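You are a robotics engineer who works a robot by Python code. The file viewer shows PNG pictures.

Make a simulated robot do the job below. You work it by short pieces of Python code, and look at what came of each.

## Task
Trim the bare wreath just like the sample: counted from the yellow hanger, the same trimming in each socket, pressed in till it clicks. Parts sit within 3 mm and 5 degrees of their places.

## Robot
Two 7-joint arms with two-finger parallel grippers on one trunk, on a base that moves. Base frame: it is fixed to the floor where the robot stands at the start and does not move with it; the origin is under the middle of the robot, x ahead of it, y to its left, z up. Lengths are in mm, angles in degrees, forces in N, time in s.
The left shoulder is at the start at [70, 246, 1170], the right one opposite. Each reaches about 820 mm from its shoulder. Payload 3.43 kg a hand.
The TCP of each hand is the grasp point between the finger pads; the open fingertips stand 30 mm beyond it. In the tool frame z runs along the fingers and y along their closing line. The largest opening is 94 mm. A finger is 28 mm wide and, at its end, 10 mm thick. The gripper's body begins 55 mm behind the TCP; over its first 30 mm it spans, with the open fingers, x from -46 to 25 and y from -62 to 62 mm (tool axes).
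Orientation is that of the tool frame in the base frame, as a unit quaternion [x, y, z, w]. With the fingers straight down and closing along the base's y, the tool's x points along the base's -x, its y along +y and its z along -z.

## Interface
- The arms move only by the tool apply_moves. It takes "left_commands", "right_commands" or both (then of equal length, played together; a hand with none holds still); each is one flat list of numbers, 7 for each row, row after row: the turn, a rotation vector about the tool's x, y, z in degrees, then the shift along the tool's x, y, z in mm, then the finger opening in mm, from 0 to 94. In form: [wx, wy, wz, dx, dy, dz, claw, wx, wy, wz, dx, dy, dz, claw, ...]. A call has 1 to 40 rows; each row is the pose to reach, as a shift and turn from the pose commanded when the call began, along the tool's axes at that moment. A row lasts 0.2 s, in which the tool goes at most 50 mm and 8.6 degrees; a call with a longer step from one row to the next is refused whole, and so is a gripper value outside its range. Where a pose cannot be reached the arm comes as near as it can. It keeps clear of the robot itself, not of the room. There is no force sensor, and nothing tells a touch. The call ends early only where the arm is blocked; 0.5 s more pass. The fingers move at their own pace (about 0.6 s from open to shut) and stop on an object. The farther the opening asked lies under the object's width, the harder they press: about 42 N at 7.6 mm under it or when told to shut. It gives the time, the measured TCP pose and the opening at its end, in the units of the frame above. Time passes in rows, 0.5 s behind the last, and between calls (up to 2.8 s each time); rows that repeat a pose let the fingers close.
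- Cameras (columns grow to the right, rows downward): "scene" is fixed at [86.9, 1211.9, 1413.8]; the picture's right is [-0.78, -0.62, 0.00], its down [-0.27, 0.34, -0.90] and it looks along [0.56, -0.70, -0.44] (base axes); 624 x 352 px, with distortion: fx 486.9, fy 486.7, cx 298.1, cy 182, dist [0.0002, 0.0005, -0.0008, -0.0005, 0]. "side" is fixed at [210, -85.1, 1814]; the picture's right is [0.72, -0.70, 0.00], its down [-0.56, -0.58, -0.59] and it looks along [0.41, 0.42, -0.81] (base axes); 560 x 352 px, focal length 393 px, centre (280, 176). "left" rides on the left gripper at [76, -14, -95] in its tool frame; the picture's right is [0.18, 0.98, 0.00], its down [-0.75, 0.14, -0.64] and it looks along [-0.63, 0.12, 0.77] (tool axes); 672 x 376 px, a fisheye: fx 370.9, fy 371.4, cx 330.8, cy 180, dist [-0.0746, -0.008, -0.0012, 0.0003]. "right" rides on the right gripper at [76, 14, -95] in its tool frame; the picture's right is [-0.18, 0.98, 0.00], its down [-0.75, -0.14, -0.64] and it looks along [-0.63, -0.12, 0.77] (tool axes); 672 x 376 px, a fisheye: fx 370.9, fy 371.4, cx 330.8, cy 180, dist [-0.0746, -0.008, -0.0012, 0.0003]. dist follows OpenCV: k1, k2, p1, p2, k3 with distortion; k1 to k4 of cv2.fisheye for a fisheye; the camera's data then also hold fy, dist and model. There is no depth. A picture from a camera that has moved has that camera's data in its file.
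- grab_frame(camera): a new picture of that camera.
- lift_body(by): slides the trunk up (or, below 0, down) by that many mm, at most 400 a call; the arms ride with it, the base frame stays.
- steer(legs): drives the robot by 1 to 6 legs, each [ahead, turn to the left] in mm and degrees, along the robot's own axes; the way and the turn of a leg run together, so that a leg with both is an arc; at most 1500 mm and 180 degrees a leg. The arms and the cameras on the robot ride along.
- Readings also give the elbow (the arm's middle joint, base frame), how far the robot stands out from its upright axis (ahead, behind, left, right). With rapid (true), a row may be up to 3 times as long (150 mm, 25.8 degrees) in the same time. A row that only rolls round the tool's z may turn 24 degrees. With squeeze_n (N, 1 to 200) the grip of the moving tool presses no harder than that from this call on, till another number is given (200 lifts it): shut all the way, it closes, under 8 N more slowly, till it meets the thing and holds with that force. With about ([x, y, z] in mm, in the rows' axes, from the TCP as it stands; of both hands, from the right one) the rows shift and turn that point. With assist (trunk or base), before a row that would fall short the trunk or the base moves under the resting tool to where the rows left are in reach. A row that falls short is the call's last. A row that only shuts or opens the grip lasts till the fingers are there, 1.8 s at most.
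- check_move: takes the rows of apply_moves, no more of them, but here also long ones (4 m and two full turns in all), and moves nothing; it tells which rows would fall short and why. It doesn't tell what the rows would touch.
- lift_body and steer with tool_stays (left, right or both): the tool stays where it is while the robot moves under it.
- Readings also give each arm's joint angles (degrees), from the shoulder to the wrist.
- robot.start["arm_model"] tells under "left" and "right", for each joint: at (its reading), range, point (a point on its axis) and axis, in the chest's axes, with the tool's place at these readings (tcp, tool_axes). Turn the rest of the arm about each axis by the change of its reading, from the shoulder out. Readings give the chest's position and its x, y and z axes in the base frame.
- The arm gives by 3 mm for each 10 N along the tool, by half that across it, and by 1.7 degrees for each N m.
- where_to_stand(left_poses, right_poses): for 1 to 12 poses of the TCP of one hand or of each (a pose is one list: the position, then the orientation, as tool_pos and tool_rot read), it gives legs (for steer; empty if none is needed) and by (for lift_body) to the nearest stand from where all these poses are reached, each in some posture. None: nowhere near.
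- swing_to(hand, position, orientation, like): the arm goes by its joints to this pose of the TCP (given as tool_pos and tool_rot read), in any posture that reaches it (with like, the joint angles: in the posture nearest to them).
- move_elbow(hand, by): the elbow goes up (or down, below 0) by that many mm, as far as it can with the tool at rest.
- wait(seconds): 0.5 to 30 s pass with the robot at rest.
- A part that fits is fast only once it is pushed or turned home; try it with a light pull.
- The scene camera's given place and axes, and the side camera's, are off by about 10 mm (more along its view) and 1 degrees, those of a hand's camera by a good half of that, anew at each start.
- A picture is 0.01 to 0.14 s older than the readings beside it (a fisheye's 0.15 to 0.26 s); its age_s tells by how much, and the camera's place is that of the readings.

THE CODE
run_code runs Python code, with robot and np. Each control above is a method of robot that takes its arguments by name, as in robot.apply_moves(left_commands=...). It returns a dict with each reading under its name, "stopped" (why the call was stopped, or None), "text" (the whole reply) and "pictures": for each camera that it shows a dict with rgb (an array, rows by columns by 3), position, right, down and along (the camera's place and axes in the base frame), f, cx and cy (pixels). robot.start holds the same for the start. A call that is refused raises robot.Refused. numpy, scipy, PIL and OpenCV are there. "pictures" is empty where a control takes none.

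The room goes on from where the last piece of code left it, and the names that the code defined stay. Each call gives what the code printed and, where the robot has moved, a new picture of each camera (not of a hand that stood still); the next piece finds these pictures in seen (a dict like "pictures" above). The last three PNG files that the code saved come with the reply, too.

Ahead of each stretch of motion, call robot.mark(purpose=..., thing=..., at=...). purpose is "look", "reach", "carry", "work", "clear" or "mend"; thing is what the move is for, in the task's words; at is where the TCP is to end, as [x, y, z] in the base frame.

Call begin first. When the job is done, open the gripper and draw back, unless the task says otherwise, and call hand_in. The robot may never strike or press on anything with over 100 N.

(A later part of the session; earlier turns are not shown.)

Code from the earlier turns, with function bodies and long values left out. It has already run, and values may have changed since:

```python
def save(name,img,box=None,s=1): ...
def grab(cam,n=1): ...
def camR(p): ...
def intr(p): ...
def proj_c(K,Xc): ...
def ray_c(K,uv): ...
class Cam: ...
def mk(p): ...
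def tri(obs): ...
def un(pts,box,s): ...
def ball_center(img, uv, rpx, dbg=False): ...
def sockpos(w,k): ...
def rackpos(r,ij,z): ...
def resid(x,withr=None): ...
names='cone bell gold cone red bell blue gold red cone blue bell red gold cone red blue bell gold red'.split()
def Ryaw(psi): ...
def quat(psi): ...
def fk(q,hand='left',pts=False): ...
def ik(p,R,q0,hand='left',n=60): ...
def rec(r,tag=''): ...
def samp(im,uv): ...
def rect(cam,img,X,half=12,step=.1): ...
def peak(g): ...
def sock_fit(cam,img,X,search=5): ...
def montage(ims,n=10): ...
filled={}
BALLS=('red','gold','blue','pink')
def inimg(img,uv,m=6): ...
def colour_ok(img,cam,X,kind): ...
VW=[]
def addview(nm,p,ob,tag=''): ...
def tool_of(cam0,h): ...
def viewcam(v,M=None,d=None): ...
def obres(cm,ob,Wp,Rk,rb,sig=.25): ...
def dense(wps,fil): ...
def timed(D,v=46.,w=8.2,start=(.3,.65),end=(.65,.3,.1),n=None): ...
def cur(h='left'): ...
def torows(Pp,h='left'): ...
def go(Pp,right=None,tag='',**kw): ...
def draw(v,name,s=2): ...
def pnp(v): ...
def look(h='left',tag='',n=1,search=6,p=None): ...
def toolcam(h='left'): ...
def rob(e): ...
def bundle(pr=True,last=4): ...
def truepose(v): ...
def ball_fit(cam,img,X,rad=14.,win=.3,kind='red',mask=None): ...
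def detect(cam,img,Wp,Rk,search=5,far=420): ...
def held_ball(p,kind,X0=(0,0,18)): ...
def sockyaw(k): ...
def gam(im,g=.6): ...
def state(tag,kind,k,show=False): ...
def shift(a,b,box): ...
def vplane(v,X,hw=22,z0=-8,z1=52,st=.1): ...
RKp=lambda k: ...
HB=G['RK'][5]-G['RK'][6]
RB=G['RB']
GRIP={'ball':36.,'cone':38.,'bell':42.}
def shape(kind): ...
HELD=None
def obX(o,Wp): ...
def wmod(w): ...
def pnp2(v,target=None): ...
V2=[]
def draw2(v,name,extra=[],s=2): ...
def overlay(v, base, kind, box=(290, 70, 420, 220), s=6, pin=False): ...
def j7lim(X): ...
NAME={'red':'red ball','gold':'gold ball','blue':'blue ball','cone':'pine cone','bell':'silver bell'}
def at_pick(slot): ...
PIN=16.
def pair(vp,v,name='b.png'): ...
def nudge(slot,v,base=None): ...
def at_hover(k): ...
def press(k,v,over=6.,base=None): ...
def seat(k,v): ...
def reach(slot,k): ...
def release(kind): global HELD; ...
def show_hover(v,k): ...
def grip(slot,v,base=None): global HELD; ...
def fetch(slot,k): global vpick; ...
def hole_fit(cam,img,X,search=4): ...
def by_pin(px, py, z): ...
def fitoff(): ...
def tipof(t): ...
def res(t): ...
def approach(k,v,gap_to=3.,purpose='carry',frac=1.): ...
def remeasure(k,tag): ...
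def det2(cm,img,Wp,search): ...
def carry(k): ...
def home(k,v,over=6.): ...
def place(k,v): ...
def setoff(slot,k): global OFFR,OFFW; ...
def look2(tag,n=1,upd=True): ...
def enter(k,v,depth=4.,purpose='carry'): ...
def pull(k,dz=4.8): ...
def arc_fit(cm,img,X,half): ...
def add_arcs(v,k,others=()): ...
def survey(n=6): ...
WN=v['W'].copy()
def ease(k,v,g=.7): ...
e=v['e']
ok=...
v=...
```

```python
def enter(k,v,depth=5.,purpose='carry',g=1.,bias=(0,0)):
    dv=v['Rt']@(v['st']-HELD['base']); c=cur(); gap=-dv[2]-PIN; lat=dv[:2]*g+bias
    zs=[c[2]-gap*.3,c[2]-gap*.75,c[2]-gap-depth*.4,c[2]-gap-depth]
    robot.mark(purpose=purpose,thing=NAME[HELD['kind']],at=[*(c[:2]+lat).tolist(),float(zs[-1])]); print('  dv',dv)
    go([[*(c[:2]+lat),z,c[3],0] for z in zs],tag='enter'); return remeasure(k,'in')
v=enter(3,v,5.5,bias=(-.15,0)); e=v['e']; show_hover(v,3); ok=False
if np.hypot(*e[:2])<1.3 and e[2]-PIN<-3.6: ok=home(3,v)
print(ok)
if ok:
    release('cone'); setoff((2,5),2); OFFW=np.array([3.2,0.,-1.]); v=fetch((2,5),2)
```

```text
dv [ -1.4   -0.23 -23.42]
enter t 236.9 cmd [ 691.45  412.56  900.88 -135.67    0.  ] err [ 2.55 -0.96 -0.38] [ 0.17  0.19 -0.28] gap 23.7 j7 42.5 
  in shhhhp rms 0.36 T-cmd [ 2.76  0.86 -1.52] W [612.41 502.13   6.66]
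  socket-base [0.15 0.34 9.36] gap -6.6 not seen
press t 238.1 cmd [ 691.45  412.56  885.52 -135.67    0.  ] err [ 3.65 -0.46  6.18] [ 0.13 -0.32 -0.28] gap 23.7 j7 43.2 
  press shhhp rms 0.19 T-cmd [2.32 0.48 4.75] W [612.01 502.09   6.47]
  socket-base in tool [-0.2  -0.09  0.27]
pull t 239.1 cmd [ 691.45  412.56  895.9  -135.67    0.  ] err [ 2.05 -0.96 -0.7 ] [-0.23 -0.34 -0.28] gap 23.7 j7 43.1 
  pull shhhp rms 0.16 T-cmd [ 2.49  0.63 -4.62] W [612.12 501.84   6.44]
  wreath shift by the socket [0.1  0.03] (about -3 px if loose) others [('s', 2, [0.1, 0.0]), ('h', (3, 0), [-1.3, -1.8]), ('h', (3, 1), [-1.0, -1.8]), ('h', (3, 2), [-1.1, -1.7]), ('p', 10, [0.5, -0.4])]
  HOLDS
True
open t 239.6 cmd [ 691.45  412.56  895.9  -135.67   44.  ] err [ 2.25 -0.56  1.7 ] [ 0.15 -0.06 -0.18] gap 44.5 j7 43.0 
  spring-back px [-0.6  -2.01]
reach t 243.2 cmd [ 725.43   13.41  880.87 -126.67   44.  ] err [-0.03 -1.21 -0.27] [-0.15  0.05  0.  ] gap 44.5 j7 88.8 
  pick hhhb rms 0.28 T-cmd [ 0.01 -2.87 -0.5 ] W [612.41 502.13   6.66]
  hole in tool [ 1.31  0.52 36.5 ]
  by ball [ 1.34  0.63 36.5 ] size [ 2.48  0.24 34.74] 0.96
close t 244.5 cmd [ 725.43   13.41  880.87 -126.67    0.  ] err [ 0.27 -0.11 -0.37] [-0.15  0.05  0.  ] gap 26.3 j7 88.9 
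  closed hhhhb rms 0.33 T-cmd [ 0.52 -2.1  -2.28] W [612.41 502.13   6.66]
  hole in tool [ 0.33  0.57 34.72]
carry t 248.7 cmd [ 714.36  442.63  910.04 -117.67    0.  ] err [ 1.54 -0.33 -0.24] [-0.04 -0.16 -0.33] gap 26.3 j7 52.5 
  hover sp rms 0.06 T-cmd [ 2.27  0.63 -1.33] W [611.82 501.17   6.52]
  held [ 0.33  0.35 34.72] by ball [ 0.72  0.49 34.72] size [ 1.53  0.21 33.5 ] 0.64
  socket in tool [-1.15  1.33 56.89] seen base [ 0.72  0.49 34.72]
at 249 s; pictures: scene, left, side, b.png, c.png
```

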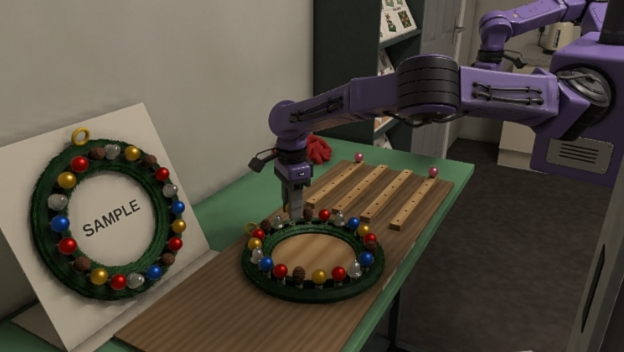

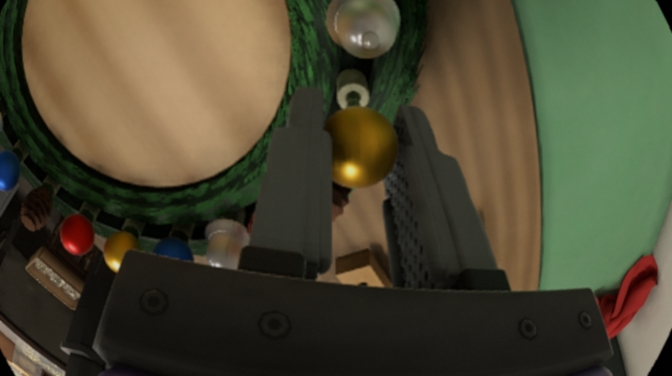

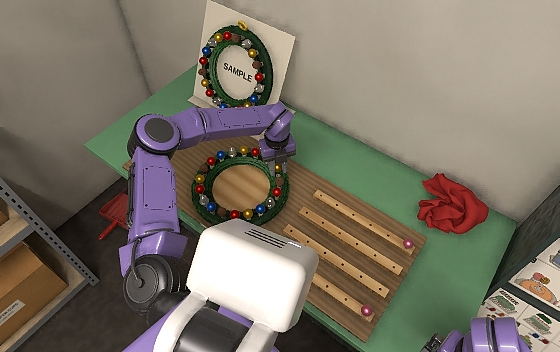

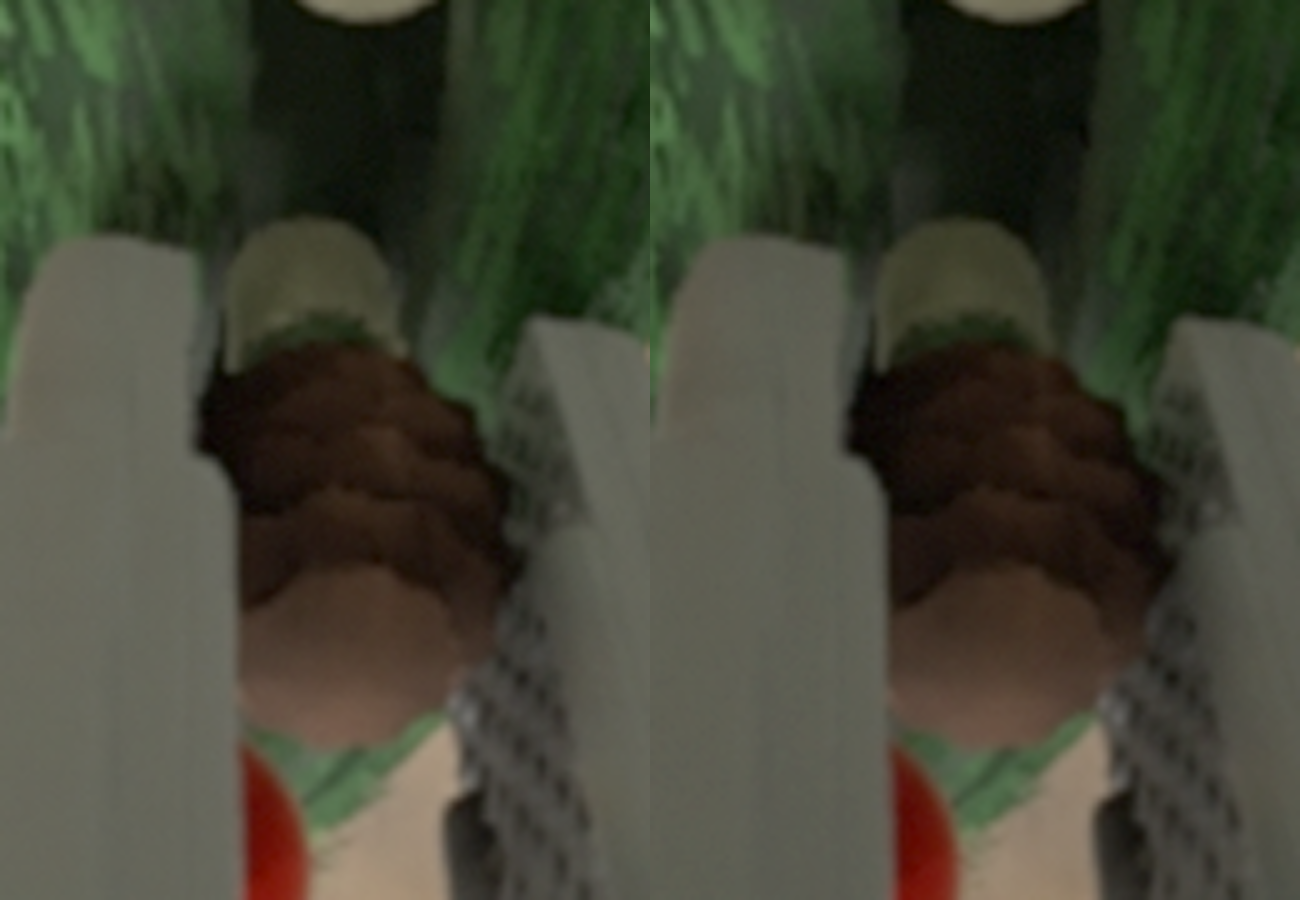

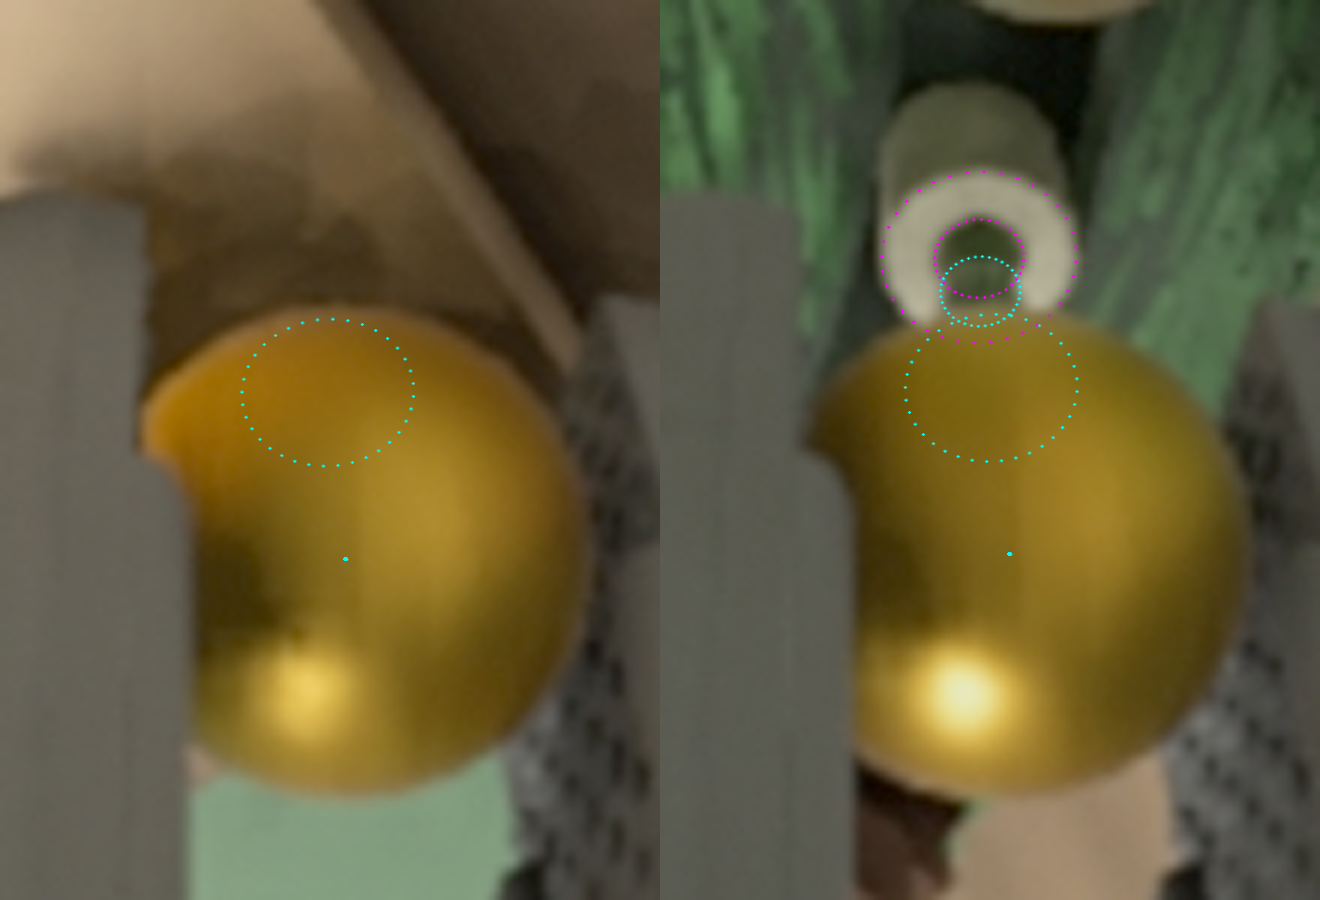

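```python
HELD['base'][0]=.6
v=approach(2,v,3.5); show_hover(v,2); draw2(v,'a.png')
```

```text
dv [ -0.07  -1.97 -22.17]
near t 249.3 cmd [ 714.29  440.65  907.37 -117.67    0.  ] err [ 1.81 -2.85 -0.47] [-0.04 -0.16 -0.33] gap 26.3 j7 53.2 
  near sp rms 0.10 T-cmd [ 2.19 -0.4  -1.11] W [611.89 500.33   6.49]
  socket-base [ 0.14  0.06 19.72] gap 3.7 seen
at 249 s; pictures: scene, left, side, c.png, a.png
```

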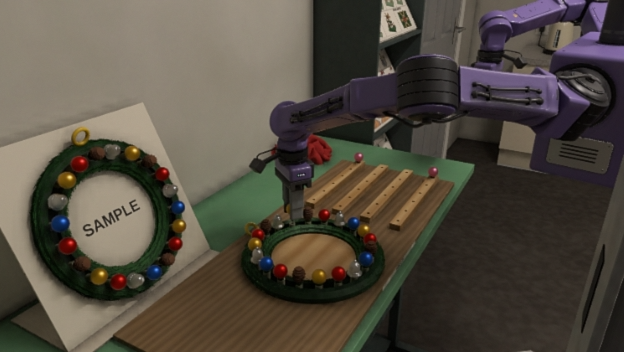

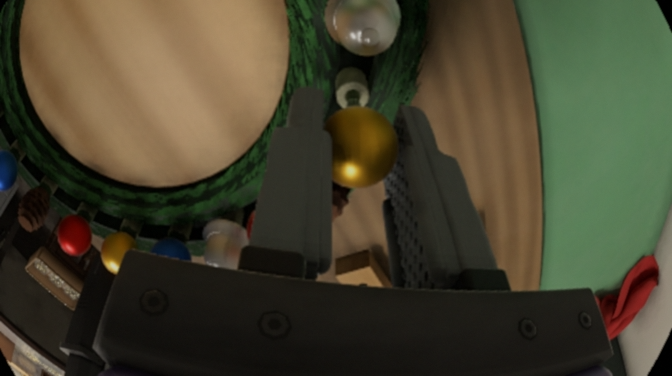

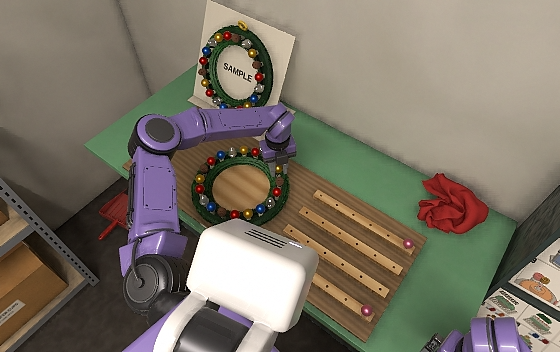

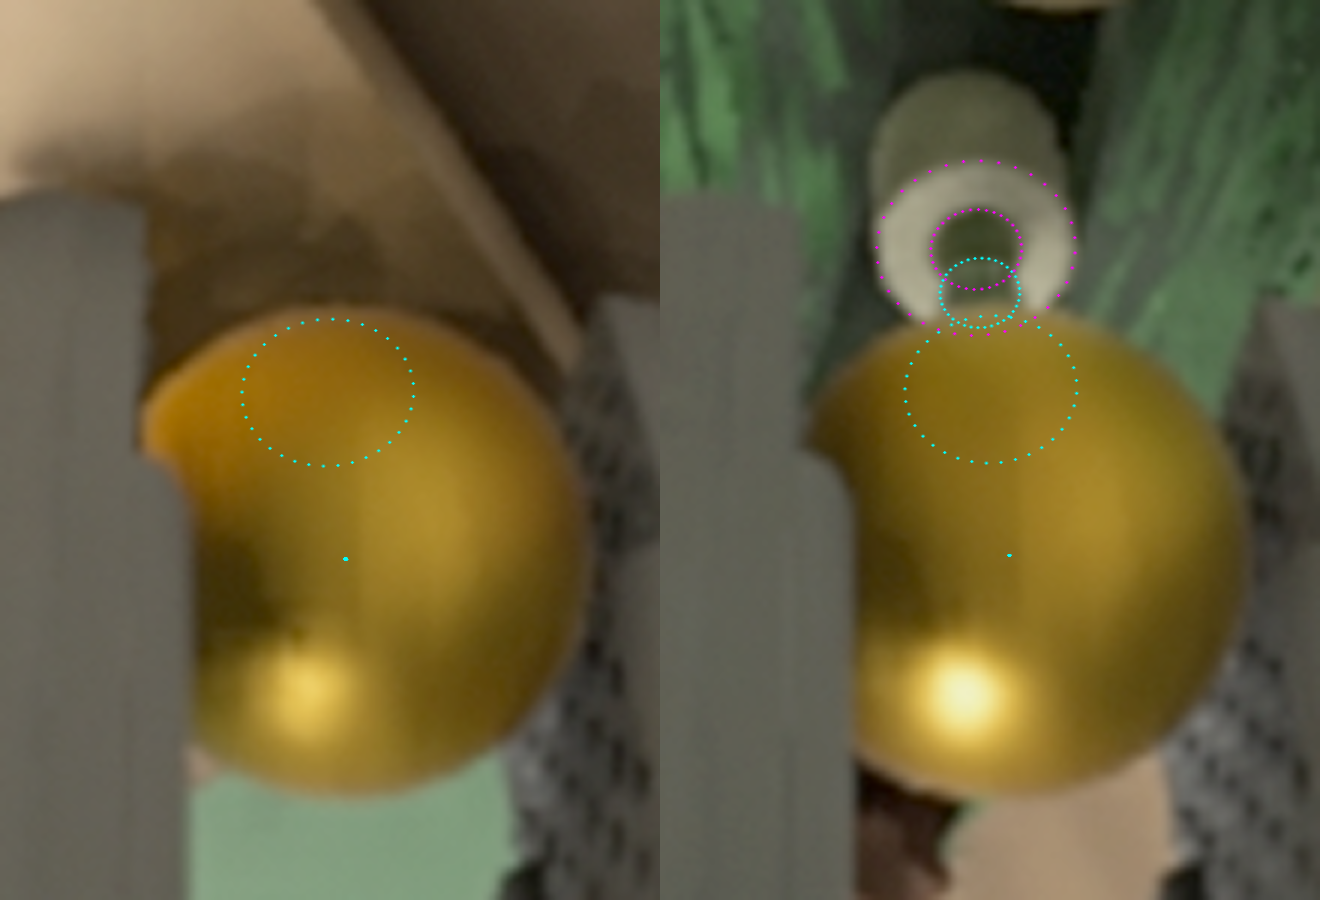

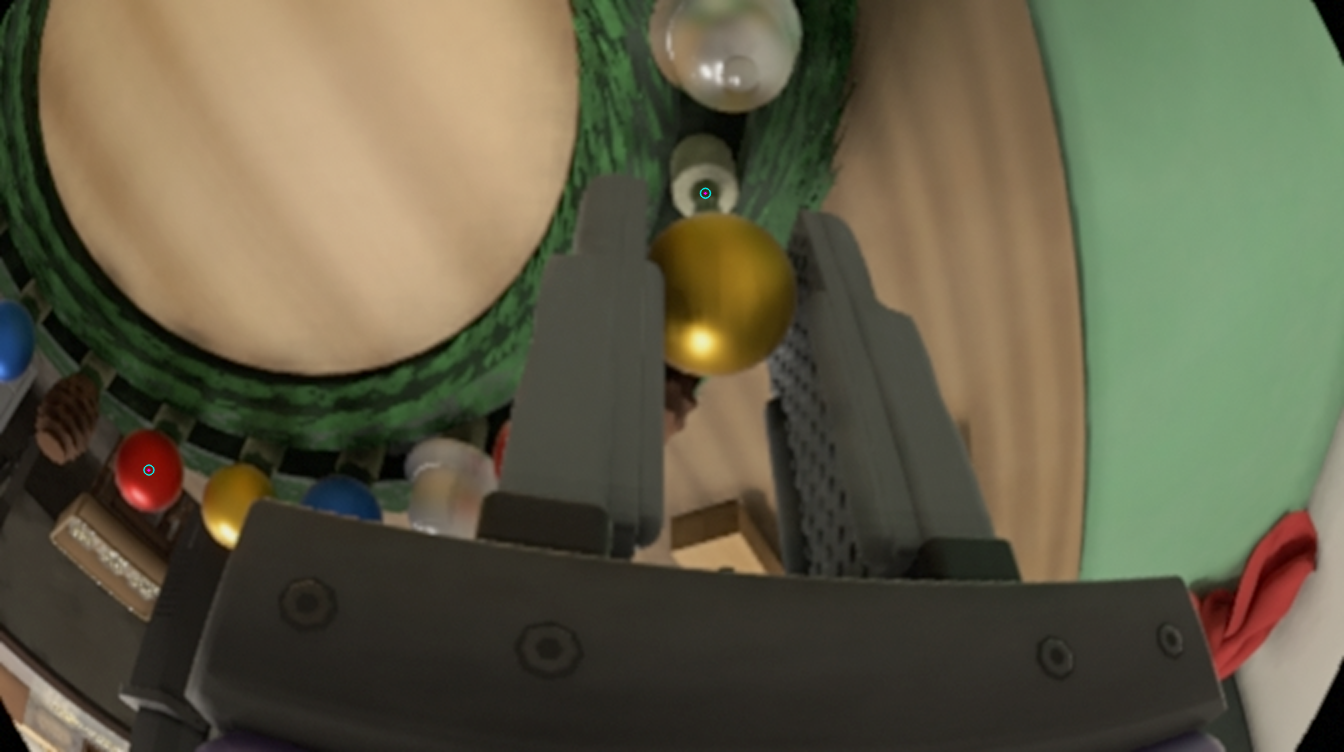

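```python
vn=v; v=enter(2,v,7.,g=0.,bias=(-.3,0)); show_hover(v,2); draw2(v,'a.png')
print(shift(vn['img'],v['img'],(5,140,100,260)))
```

```text
dv [  0.12   0.09 -19.72]
enter t 250.4 cmd [ 713.99  440.65  896.65 -117.67    0.  ] err [ 3.21 -2.85  0.25] [-0.04 -0.16 -0.33] gap 26.3 j7 53.5 
  in p rms 0.07 T-cmd [ 1.95 -0.12 -0.68] W [612.18 500.58   6.49]
  socket-base [0.65 0.75 9.42] gap -6.6 not seen
[-6.26  9.37]
at 250 s; pictures: scene, left, side, c.png, a.png
```

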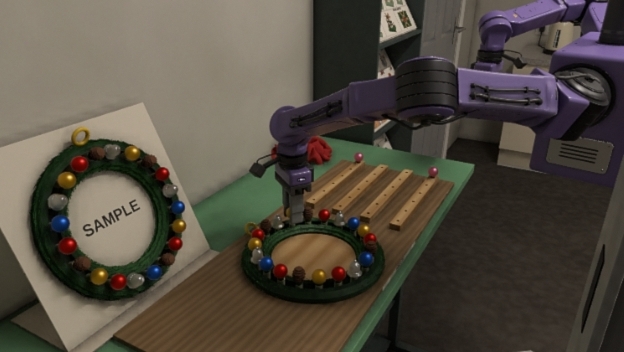

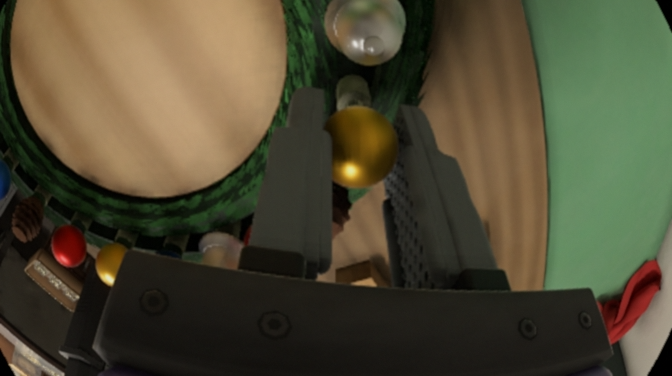

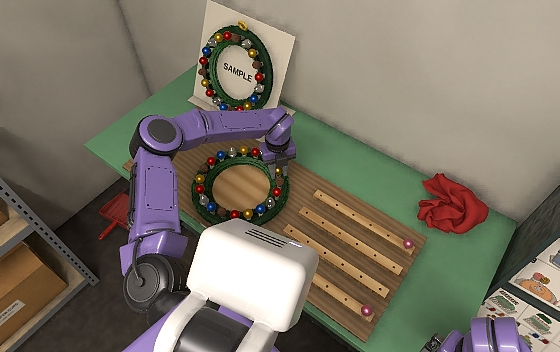

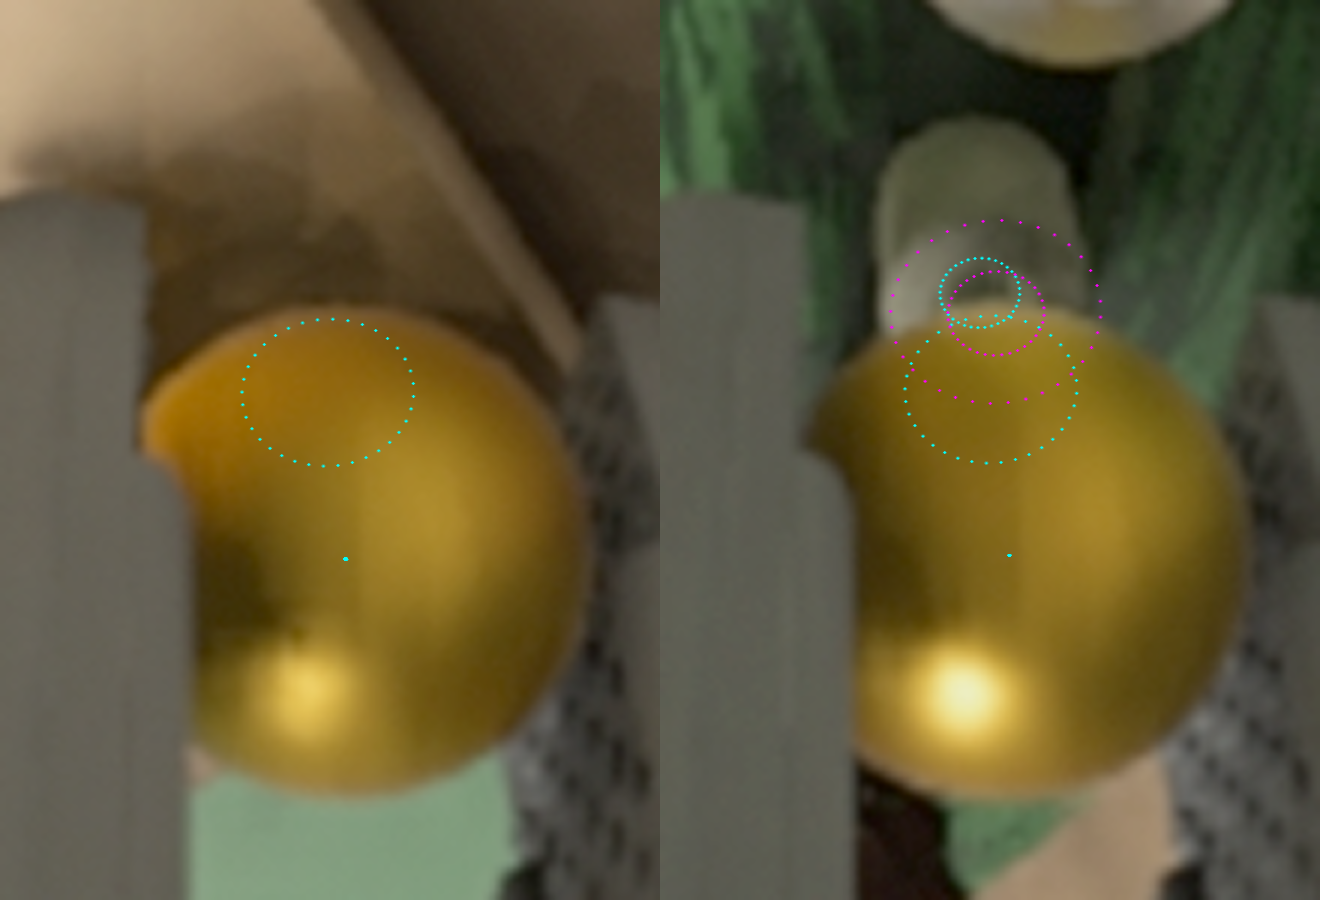

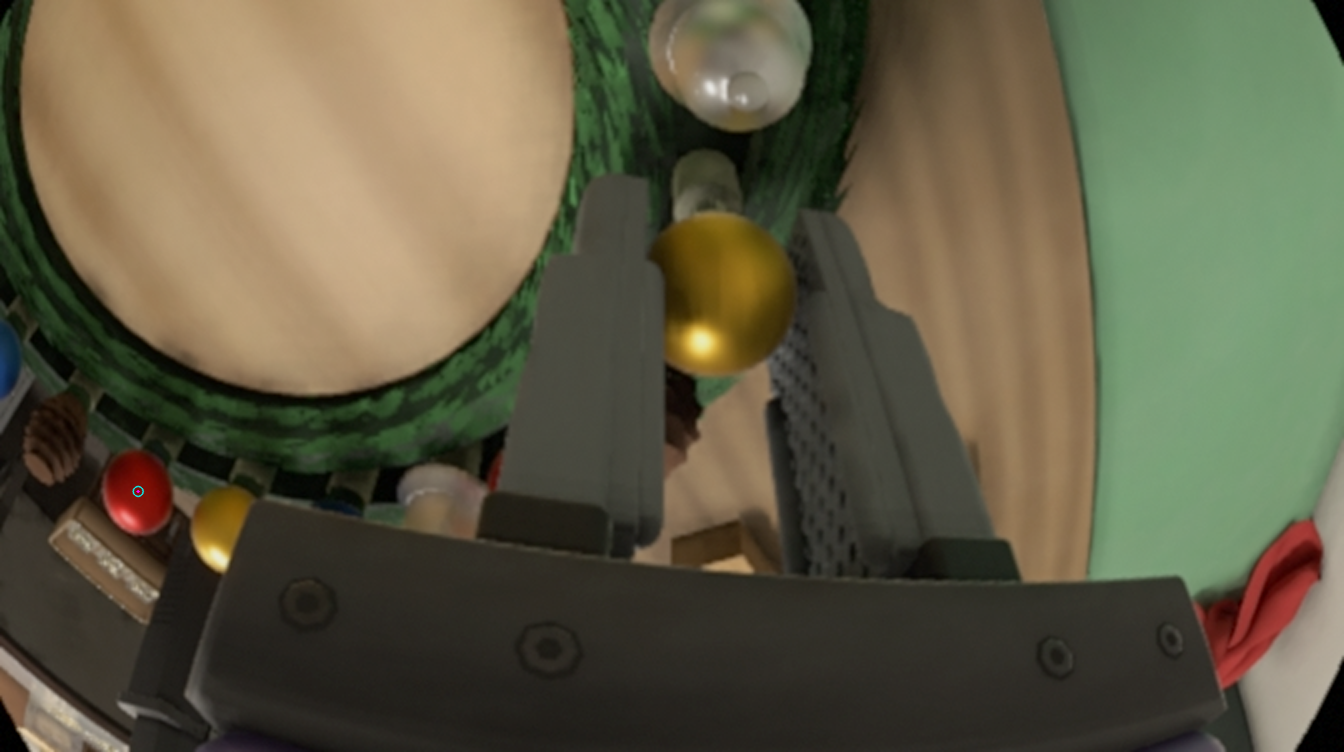

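```python
ok=home(2,v); print(ok)
a,b=V2[-2],V2[-1]; print('table',shift(a['img'],b['img'],(520,20,660,330)))
```

```text
press t 251.5 cmd [ 713.99  440.65  881.22 -117.67    0.  ] err [ 2.31 -1.75  7.48] [ 0.08 -0.35 -0.23] gap 26.3 j7 53.8 
  press p rms 0.28 T-cmd [ 3.02 -0.5   6.53] W [610.72 499.53   6.38]
  socket-base in tool [-1.61 -1.2   1.21]
pull t 252.5 cmd [ 713.99  440.65  892.83 -117.67    0.  ] err [ 2.51 -0.05 -1.73] [-0.08 -0.31 -0.17] gap 26.3 j7 53.8 
  pull p rms 0.24 T-cmd [ 3.25  0.49 -3.91] W [610.82 499.72   6.34]
  wreath shift by the socket [-0.59  0.18] (about -3 px if loose) others [('p', 8, [0.8, -0.9])]
  HOLDS
True
table [-0.8  -0.14]
at 252 s; pictures: scene, left, side, b.png
```

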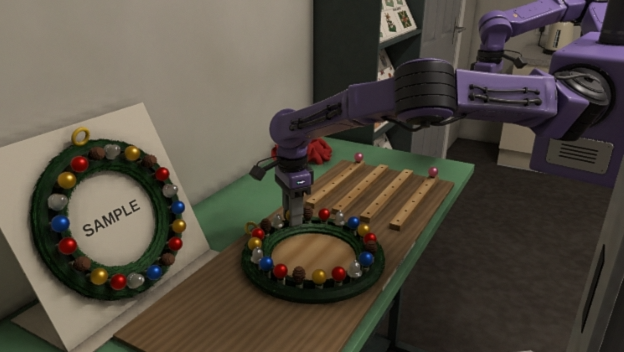

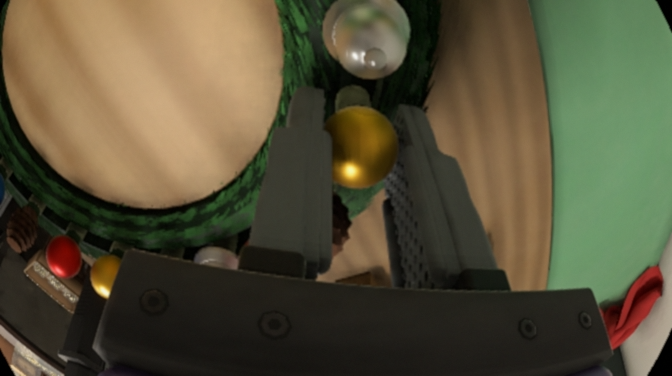

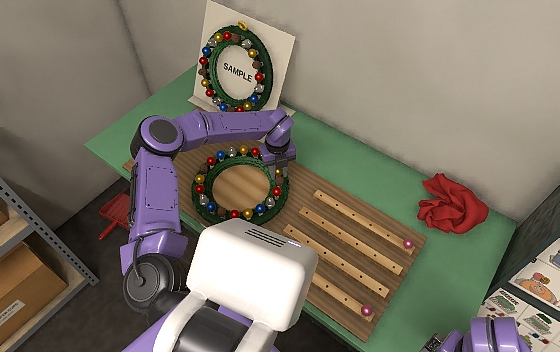

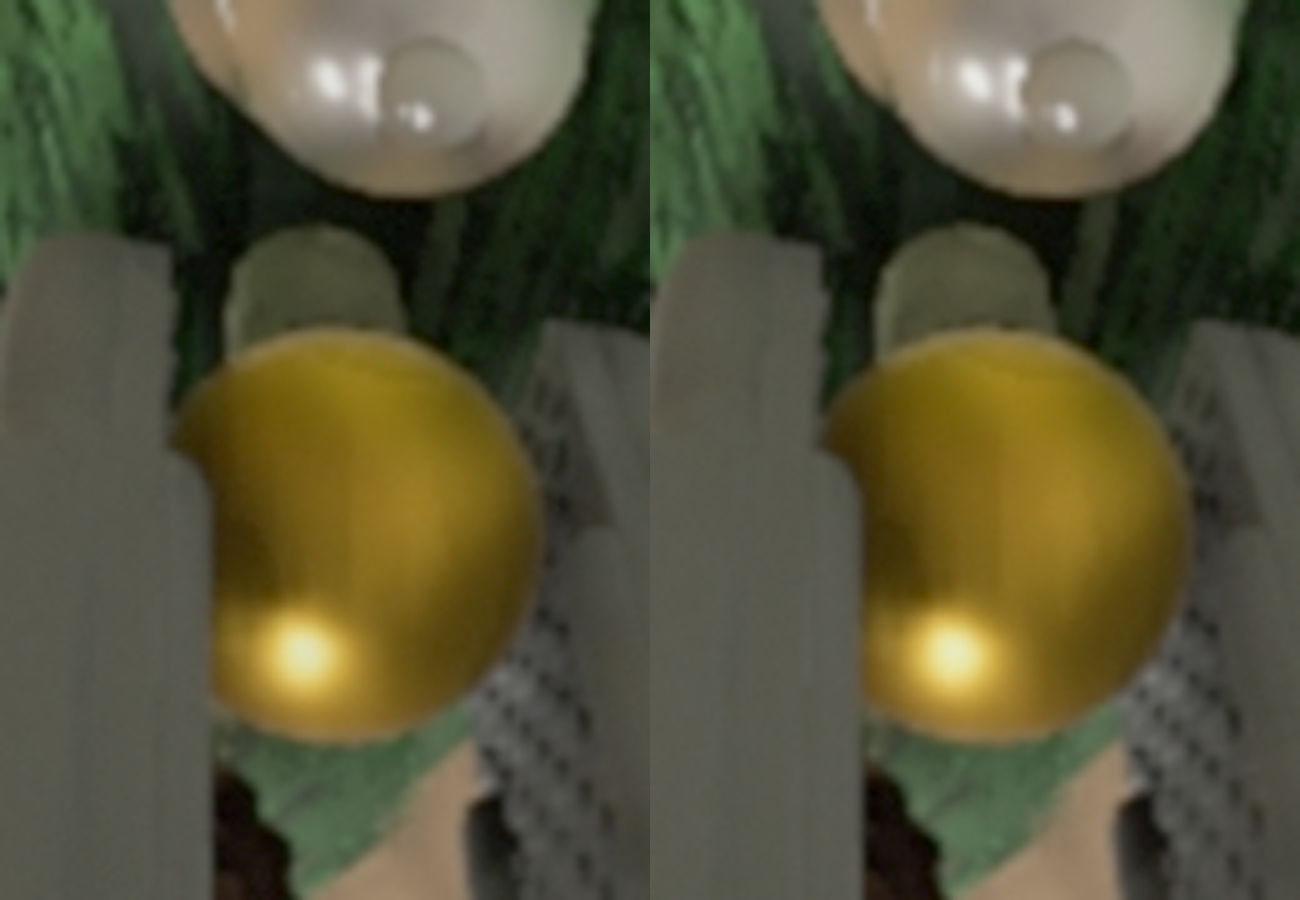

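```python
c=cur(); print(c)
PL=timed(dense([list(c[:4])+[44],[c[0],c[1],975,c[3],44],[560,290,1080,-90,94]],[35]))
print(np.round(np.array(PL),1))
```

```text
[ 713.99  440.65  892.83 -117.67    0.  ]
[[ 714.   440.7  906.3 -117.7   44. ]
 [ 714.   440.7  935.6 -117.7   44. ]
 [ 704.5  431.3  977.2 -116.    47.1]
 [ 677.   404.5 1000.2 -111.    56. ]
 [ 648.1  376.2 1019.9 -105.8   65.4]
 [ 619.2  348.  1039.6 -100.6   74.8]
 [ 590.3  319.7 1059.3  -95.5   84.1]
 [ 571.6  301.3 1072.1  -92.1   90.2]
 [ 562.9  292.8 1078.   -90.5   93.1]
 [ 560.   290.  1080.   -90.    94. ]]
at 252 s; pictures: none, as the robot has not moved
```

```python
release('gold')
c=cur()
PL=timed(dense([c,[c[0],c[1],985,c[3],44],[520,250,1080,-90,94]],[35]))
chk=robot.check_move(left_commands=torows(PL)); print(chk['text'][:600])
```

```text
open t 253.1 cmd [ 713.99  440.65  892.83 -117.67   44.  ] err [ 2.61 -1.55 -0.53] [ 0.41 -0.02 -0.23] gap 44.4 j7 53.8 
  spring-back px [-0.23 -6.4 ]
every row is in reach
at 253 s; pictures: scene, left, side
```

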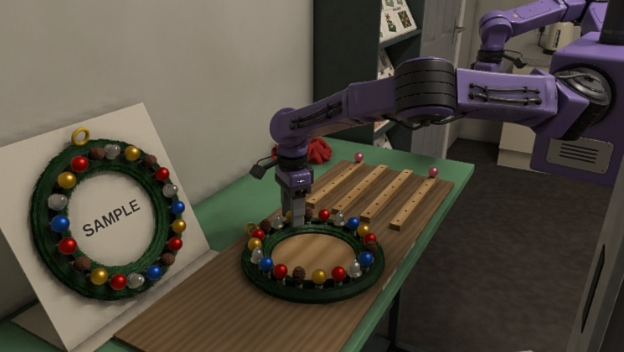

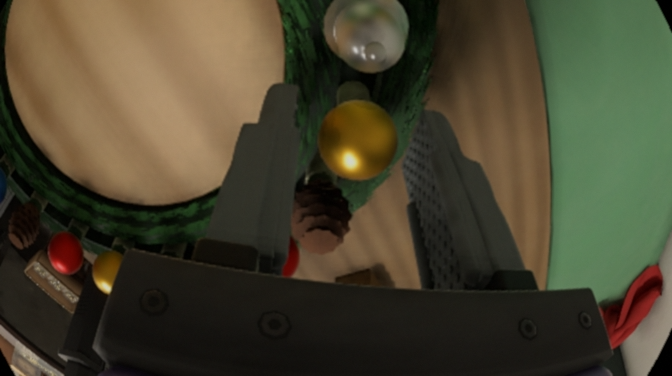

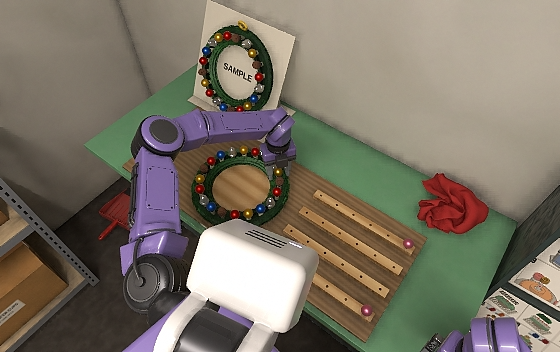

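```python
c=cur()
PL=timed(dense([c,[c[0],c[1],985,c[3],44],[640,280,1070,-100,94]],[35]))
chk=robot.check_move(left_commands=torows(PL)); print(chk['text'][:300])
assert 'every row is in reach' in chk['text']
robot.mark(purpose='clear',thing='wreath',at=[640,280,1070])
r=go(PL,tag='withdraw')
S=grab('scene',8); D=grab('side',8)
save('a.png',S['rgb'],(230,195,400,310),7)
save('b.png',S['rgb'],(15,115,205,310),5)
save('c.png',D['rgb'],(180,135,300,235),10)
```

```text
every row is in reach
withdraw t 255.6 cmd [ 640.  280. 1070. -100.   94.] err [ 1.8 -0.8 -1.3] [ 0.15 -0.18 -0.07] gap 93.4 j7 90.9 
at 256 s; pictures: scene, left, side, a.png, b.png, c.png
```

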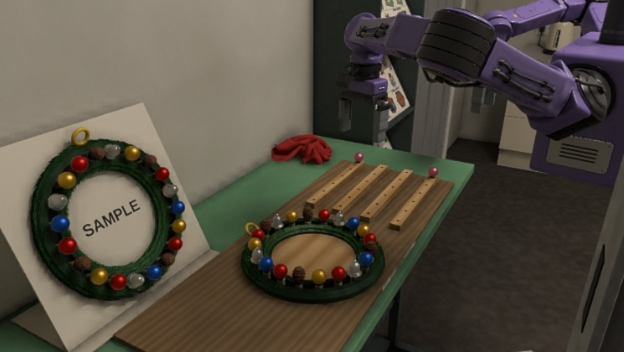

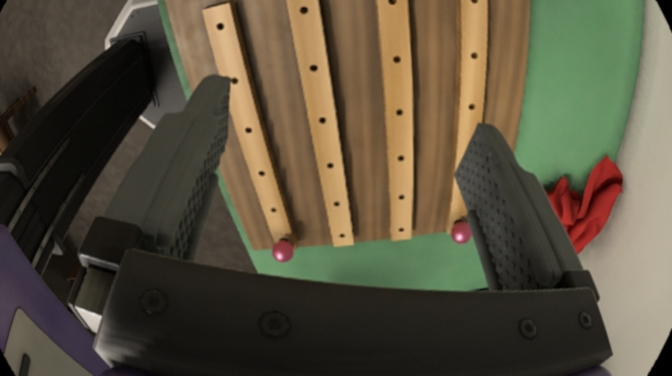

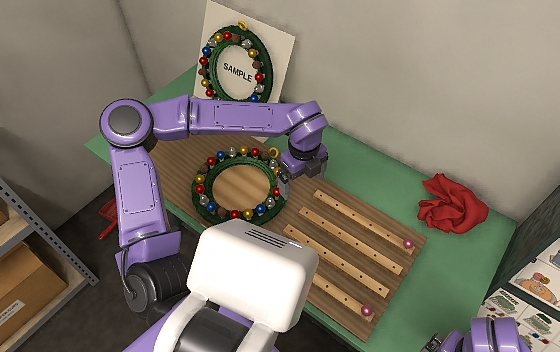

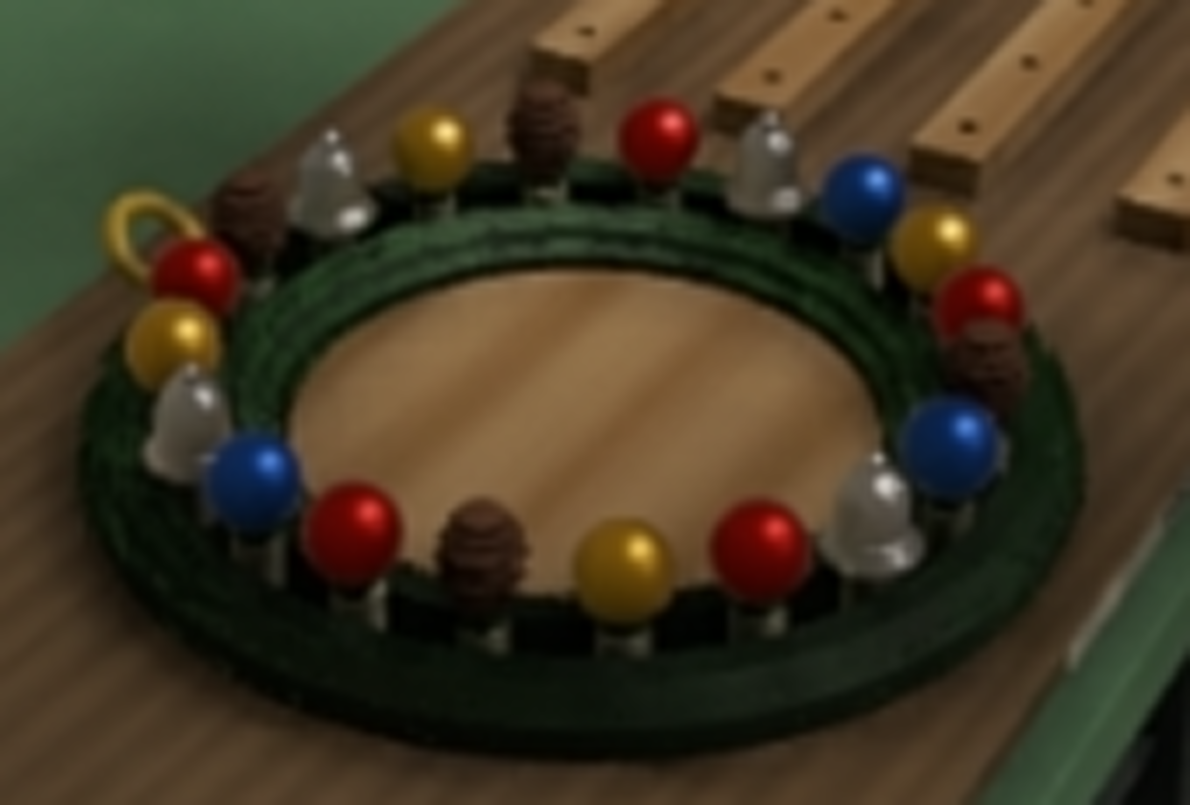

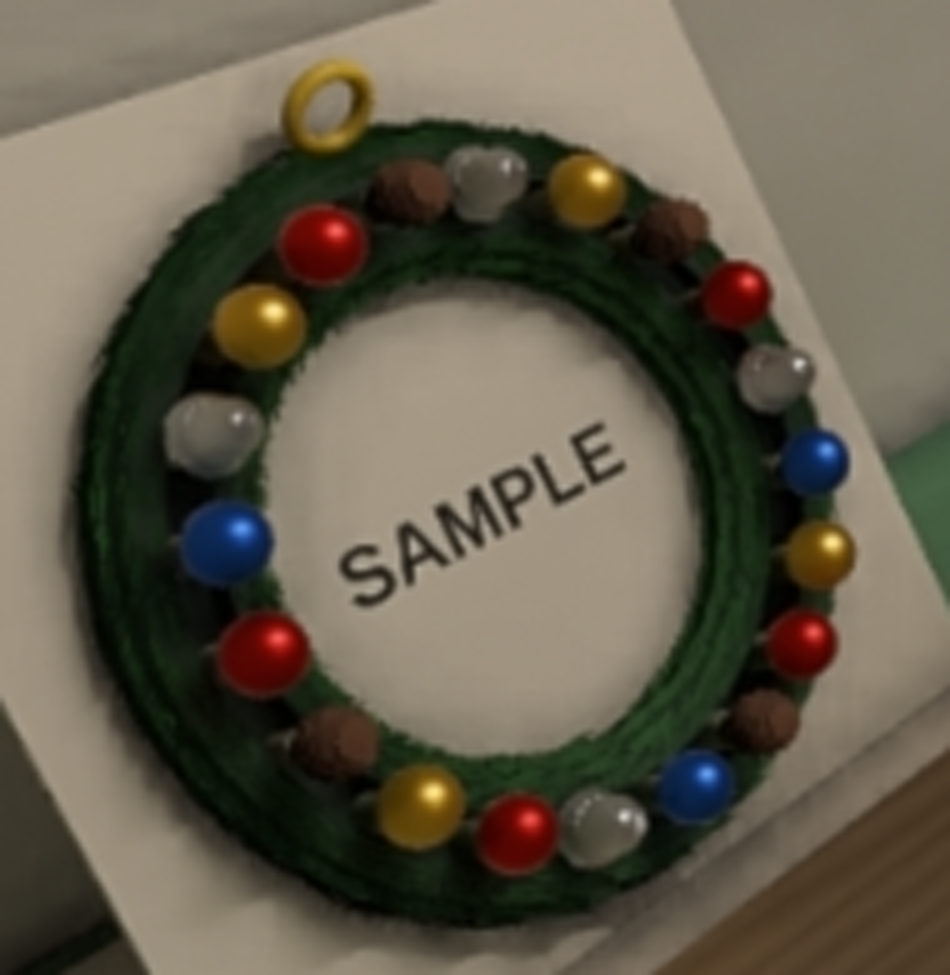

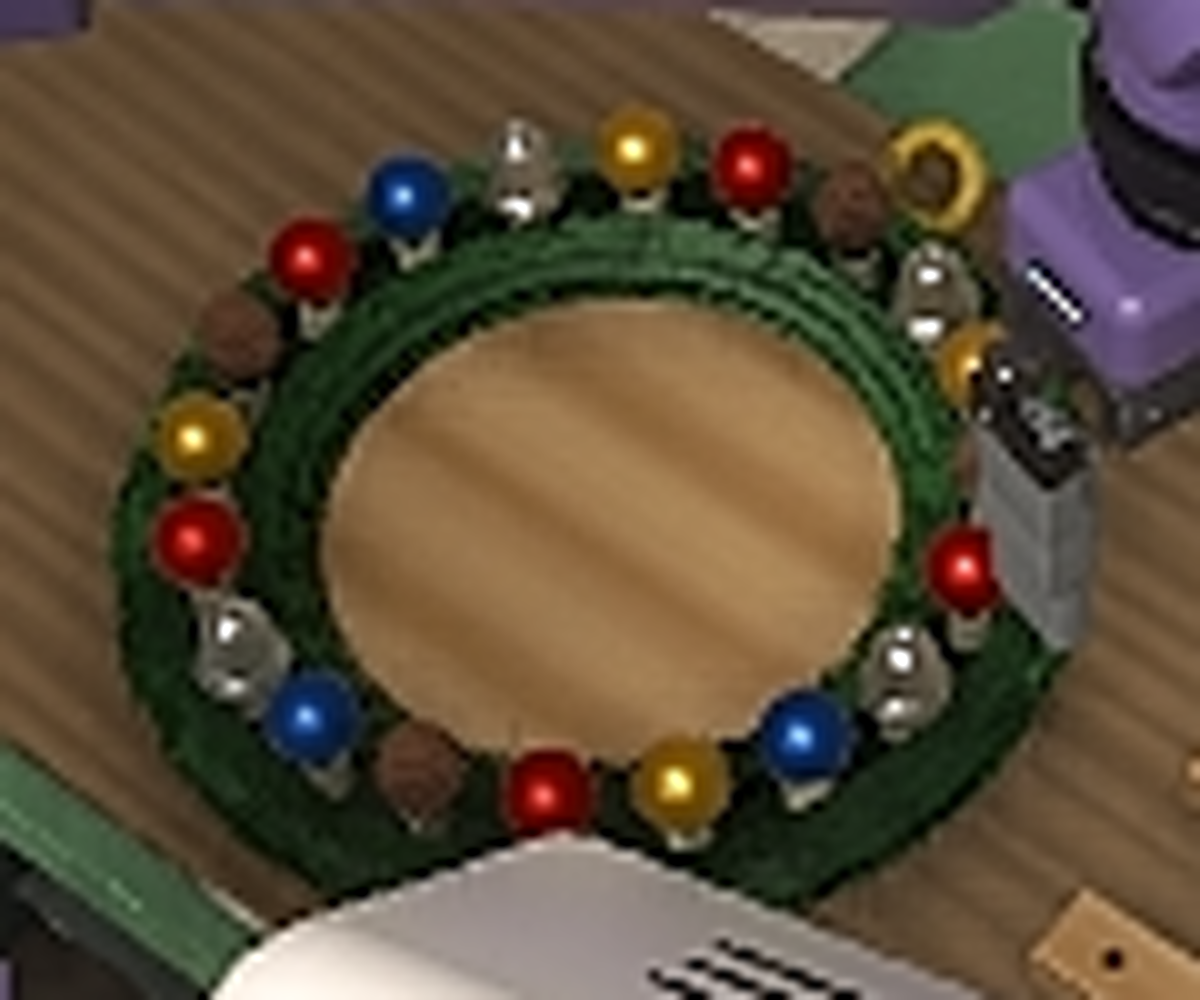

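```python
np.set_printoptions(precision=1,suppress=True)
pc,pd,out=survey(10)
print(len(filled), [filled[k] for k in sorted(filled)]==list(names))
save('d.png',pd['rgb'],(190,10,290,110),9)
# draw the expected axes over the scene picture
import cv2
cs=viewcam(VW[0])
print([m for m in dir(cs) if not m.startswith('_')])
```

```text
4 red [0.1 3.7 1.2]
12 red [ 1.1  1.2 -0.1]
13 gold [0.4 1.2 1.1]
15 red [0.7 1.7 0.3]
18 gold [0.2 2.1 0.7]
19 red [1.3 2.  0.3]
20 True
['C', 'K', 'R', 'mod', 'onz', 'proj', 'ray']
at 256 s; pictures: d.png
```

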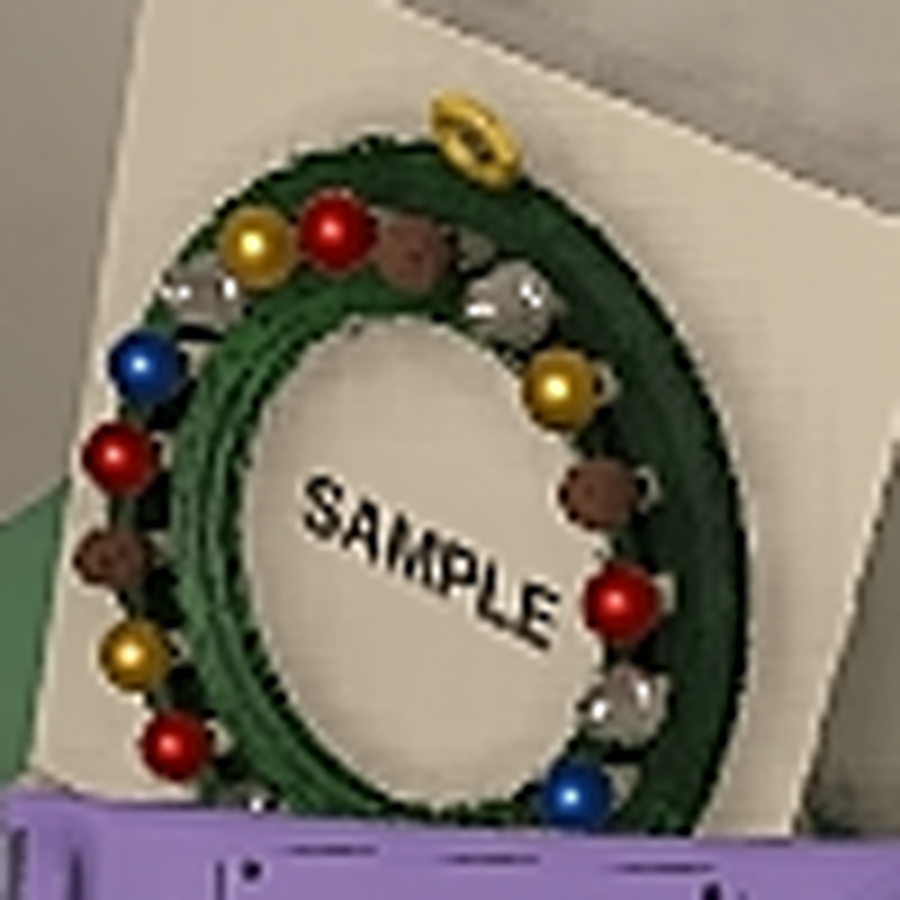

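```python
print(WN, HB, RB)
cs,cd=viewcam(VW[0]),viewcam(VW[1])
obs={}
for k,kind in sorted(filled.items()):
    if kind not in BALLS: continue
    X=sockpos(WN,k)+[0.5,1.5,HB]
    o=[]
    for nm,cm,p in (('s',cs,pc),('d',cd,pd)):
        uv,al,q=ball_fit(cm,p['rgb'],X,RB,.4,kind); Xn=cm.C+cm.ray(uv)[0]*np.linalg.norm(X-cm.C)
        o.append((cm,uv,q,colour_ok(p['rgb'],cm,Xn,kind)))
    P_=tri([(a[0],a[1]) for a in o])[0]
    obs[k]=(P_,o)
    print(k,kind,P_-sockpos(WN,k)-[0,0,HB],[(round(float(a[2]),2),round(float(a[3]),2)) for a in o])
```

```text
[611.9 500.3 851.8 121.2   6.5] 18.359896249011285 13.202976967531724
2 gold [-3.   5.6  4.3] [(0.65, 0.94), (0.29, 0.12)]
4 red [0.5 3.  0.7] [(0.93, 1.0), (0.6, 0.81)]
6 blue [ 4.5  0.6 -1.6] [(0.76, 1.0), (0.62, 0.62)]
7 gold [0.2 1.5 2.9] [(0.47, 0.88), (0.75, 1.0)]
8 red [1.3 2.2 0.1] [(0.76, 0.69), (0.86, 1.0)]
10 blue [4.  1.9 0.1] [(0.6, 1.0), (0.75, 0.56)]
12 red [ 1.1  1.2 -0.1] [(0.96, 1.0), (0.97, 1.0)]
13 gold [0.4 1.2 1.1] [(0.93, 1.0), (0.76, 1.0)]
15 red [0.7 1.7 0.3] [(0.89, 1.0), (0.85, 1.0)]
16 blue [-0.2  3.8  0.6] [(0.71, 1.0), (0.78, 0.81)]
18 gold [0.2 2.1 0.7] [(0.67, 0.81), (0.79, 1.0)]
19 red [1.2 2.  0.3] [(0.6, 0.75), (0.82, 1.0)]
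at 256 s; pictures: none, as the robot has not moved
```

```python
from PIL import Image, ImageDraw
W2=np.array(WN,float).copy(); W2[0]+=0.8; W2[1]+=1.8; W2[2]+=0.4
def overlay(name,cm,img,box,sc,g=.7):
    im=(255*(img.astype(float)/255)**g).clip(0,255).astype(np.uint8)
    I=Image.fromarray(im).crop(box).resize(((box[2]-box[0])*sc,(box[3]-box[1])*sc),Image.BICUBIC); dr=ImageDraw.Draw(I)
    T=lambda uv:[((u+.5-box[0])*sc,(v+.5-box[1])*sc) for u,v in uv]
    for k,kind in filled.items():
        B=sockpos(W2,k)
        if kind in BALLS:
            X=B+[0,0,HB]; d=X-cm.C; d/=np.linalg.norm(d); e1=np.cross(d,[0,0,1]); e1/=np.linalg.norm(e1); e2=np.cross(d,e1)
            A=np.linspace(0,2*np.pi,60); dr.line(T(cm.proj(X+RB*(np.cos(A)[:,None]*e1+np.sin(A)[:,None]*e2))),fill=(255,255,255),width=1)
        else:
            dr.line(T(cm.proj(np.array([B,B+[0,0,42]]))),fill=(0,255,255),width=1)
            for h in (0,20,30,40):
                u,v=T(cm.proj(np.array([B+[0,0,h]])))[0]; dr.line([(u-6,v),(u+6,v)],fill=(0,255,255))
    I.save(name)
pc,pd=grab('scene',16),grab('side',16)
overlay('a.png',cs,pc['rgb'],(240,200,390,295),10)
overlay('b.png',cd,pd['rgb'],(188,142,290,225),13)
```

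```text
at 256 s; pictures: a.png, b.png
```

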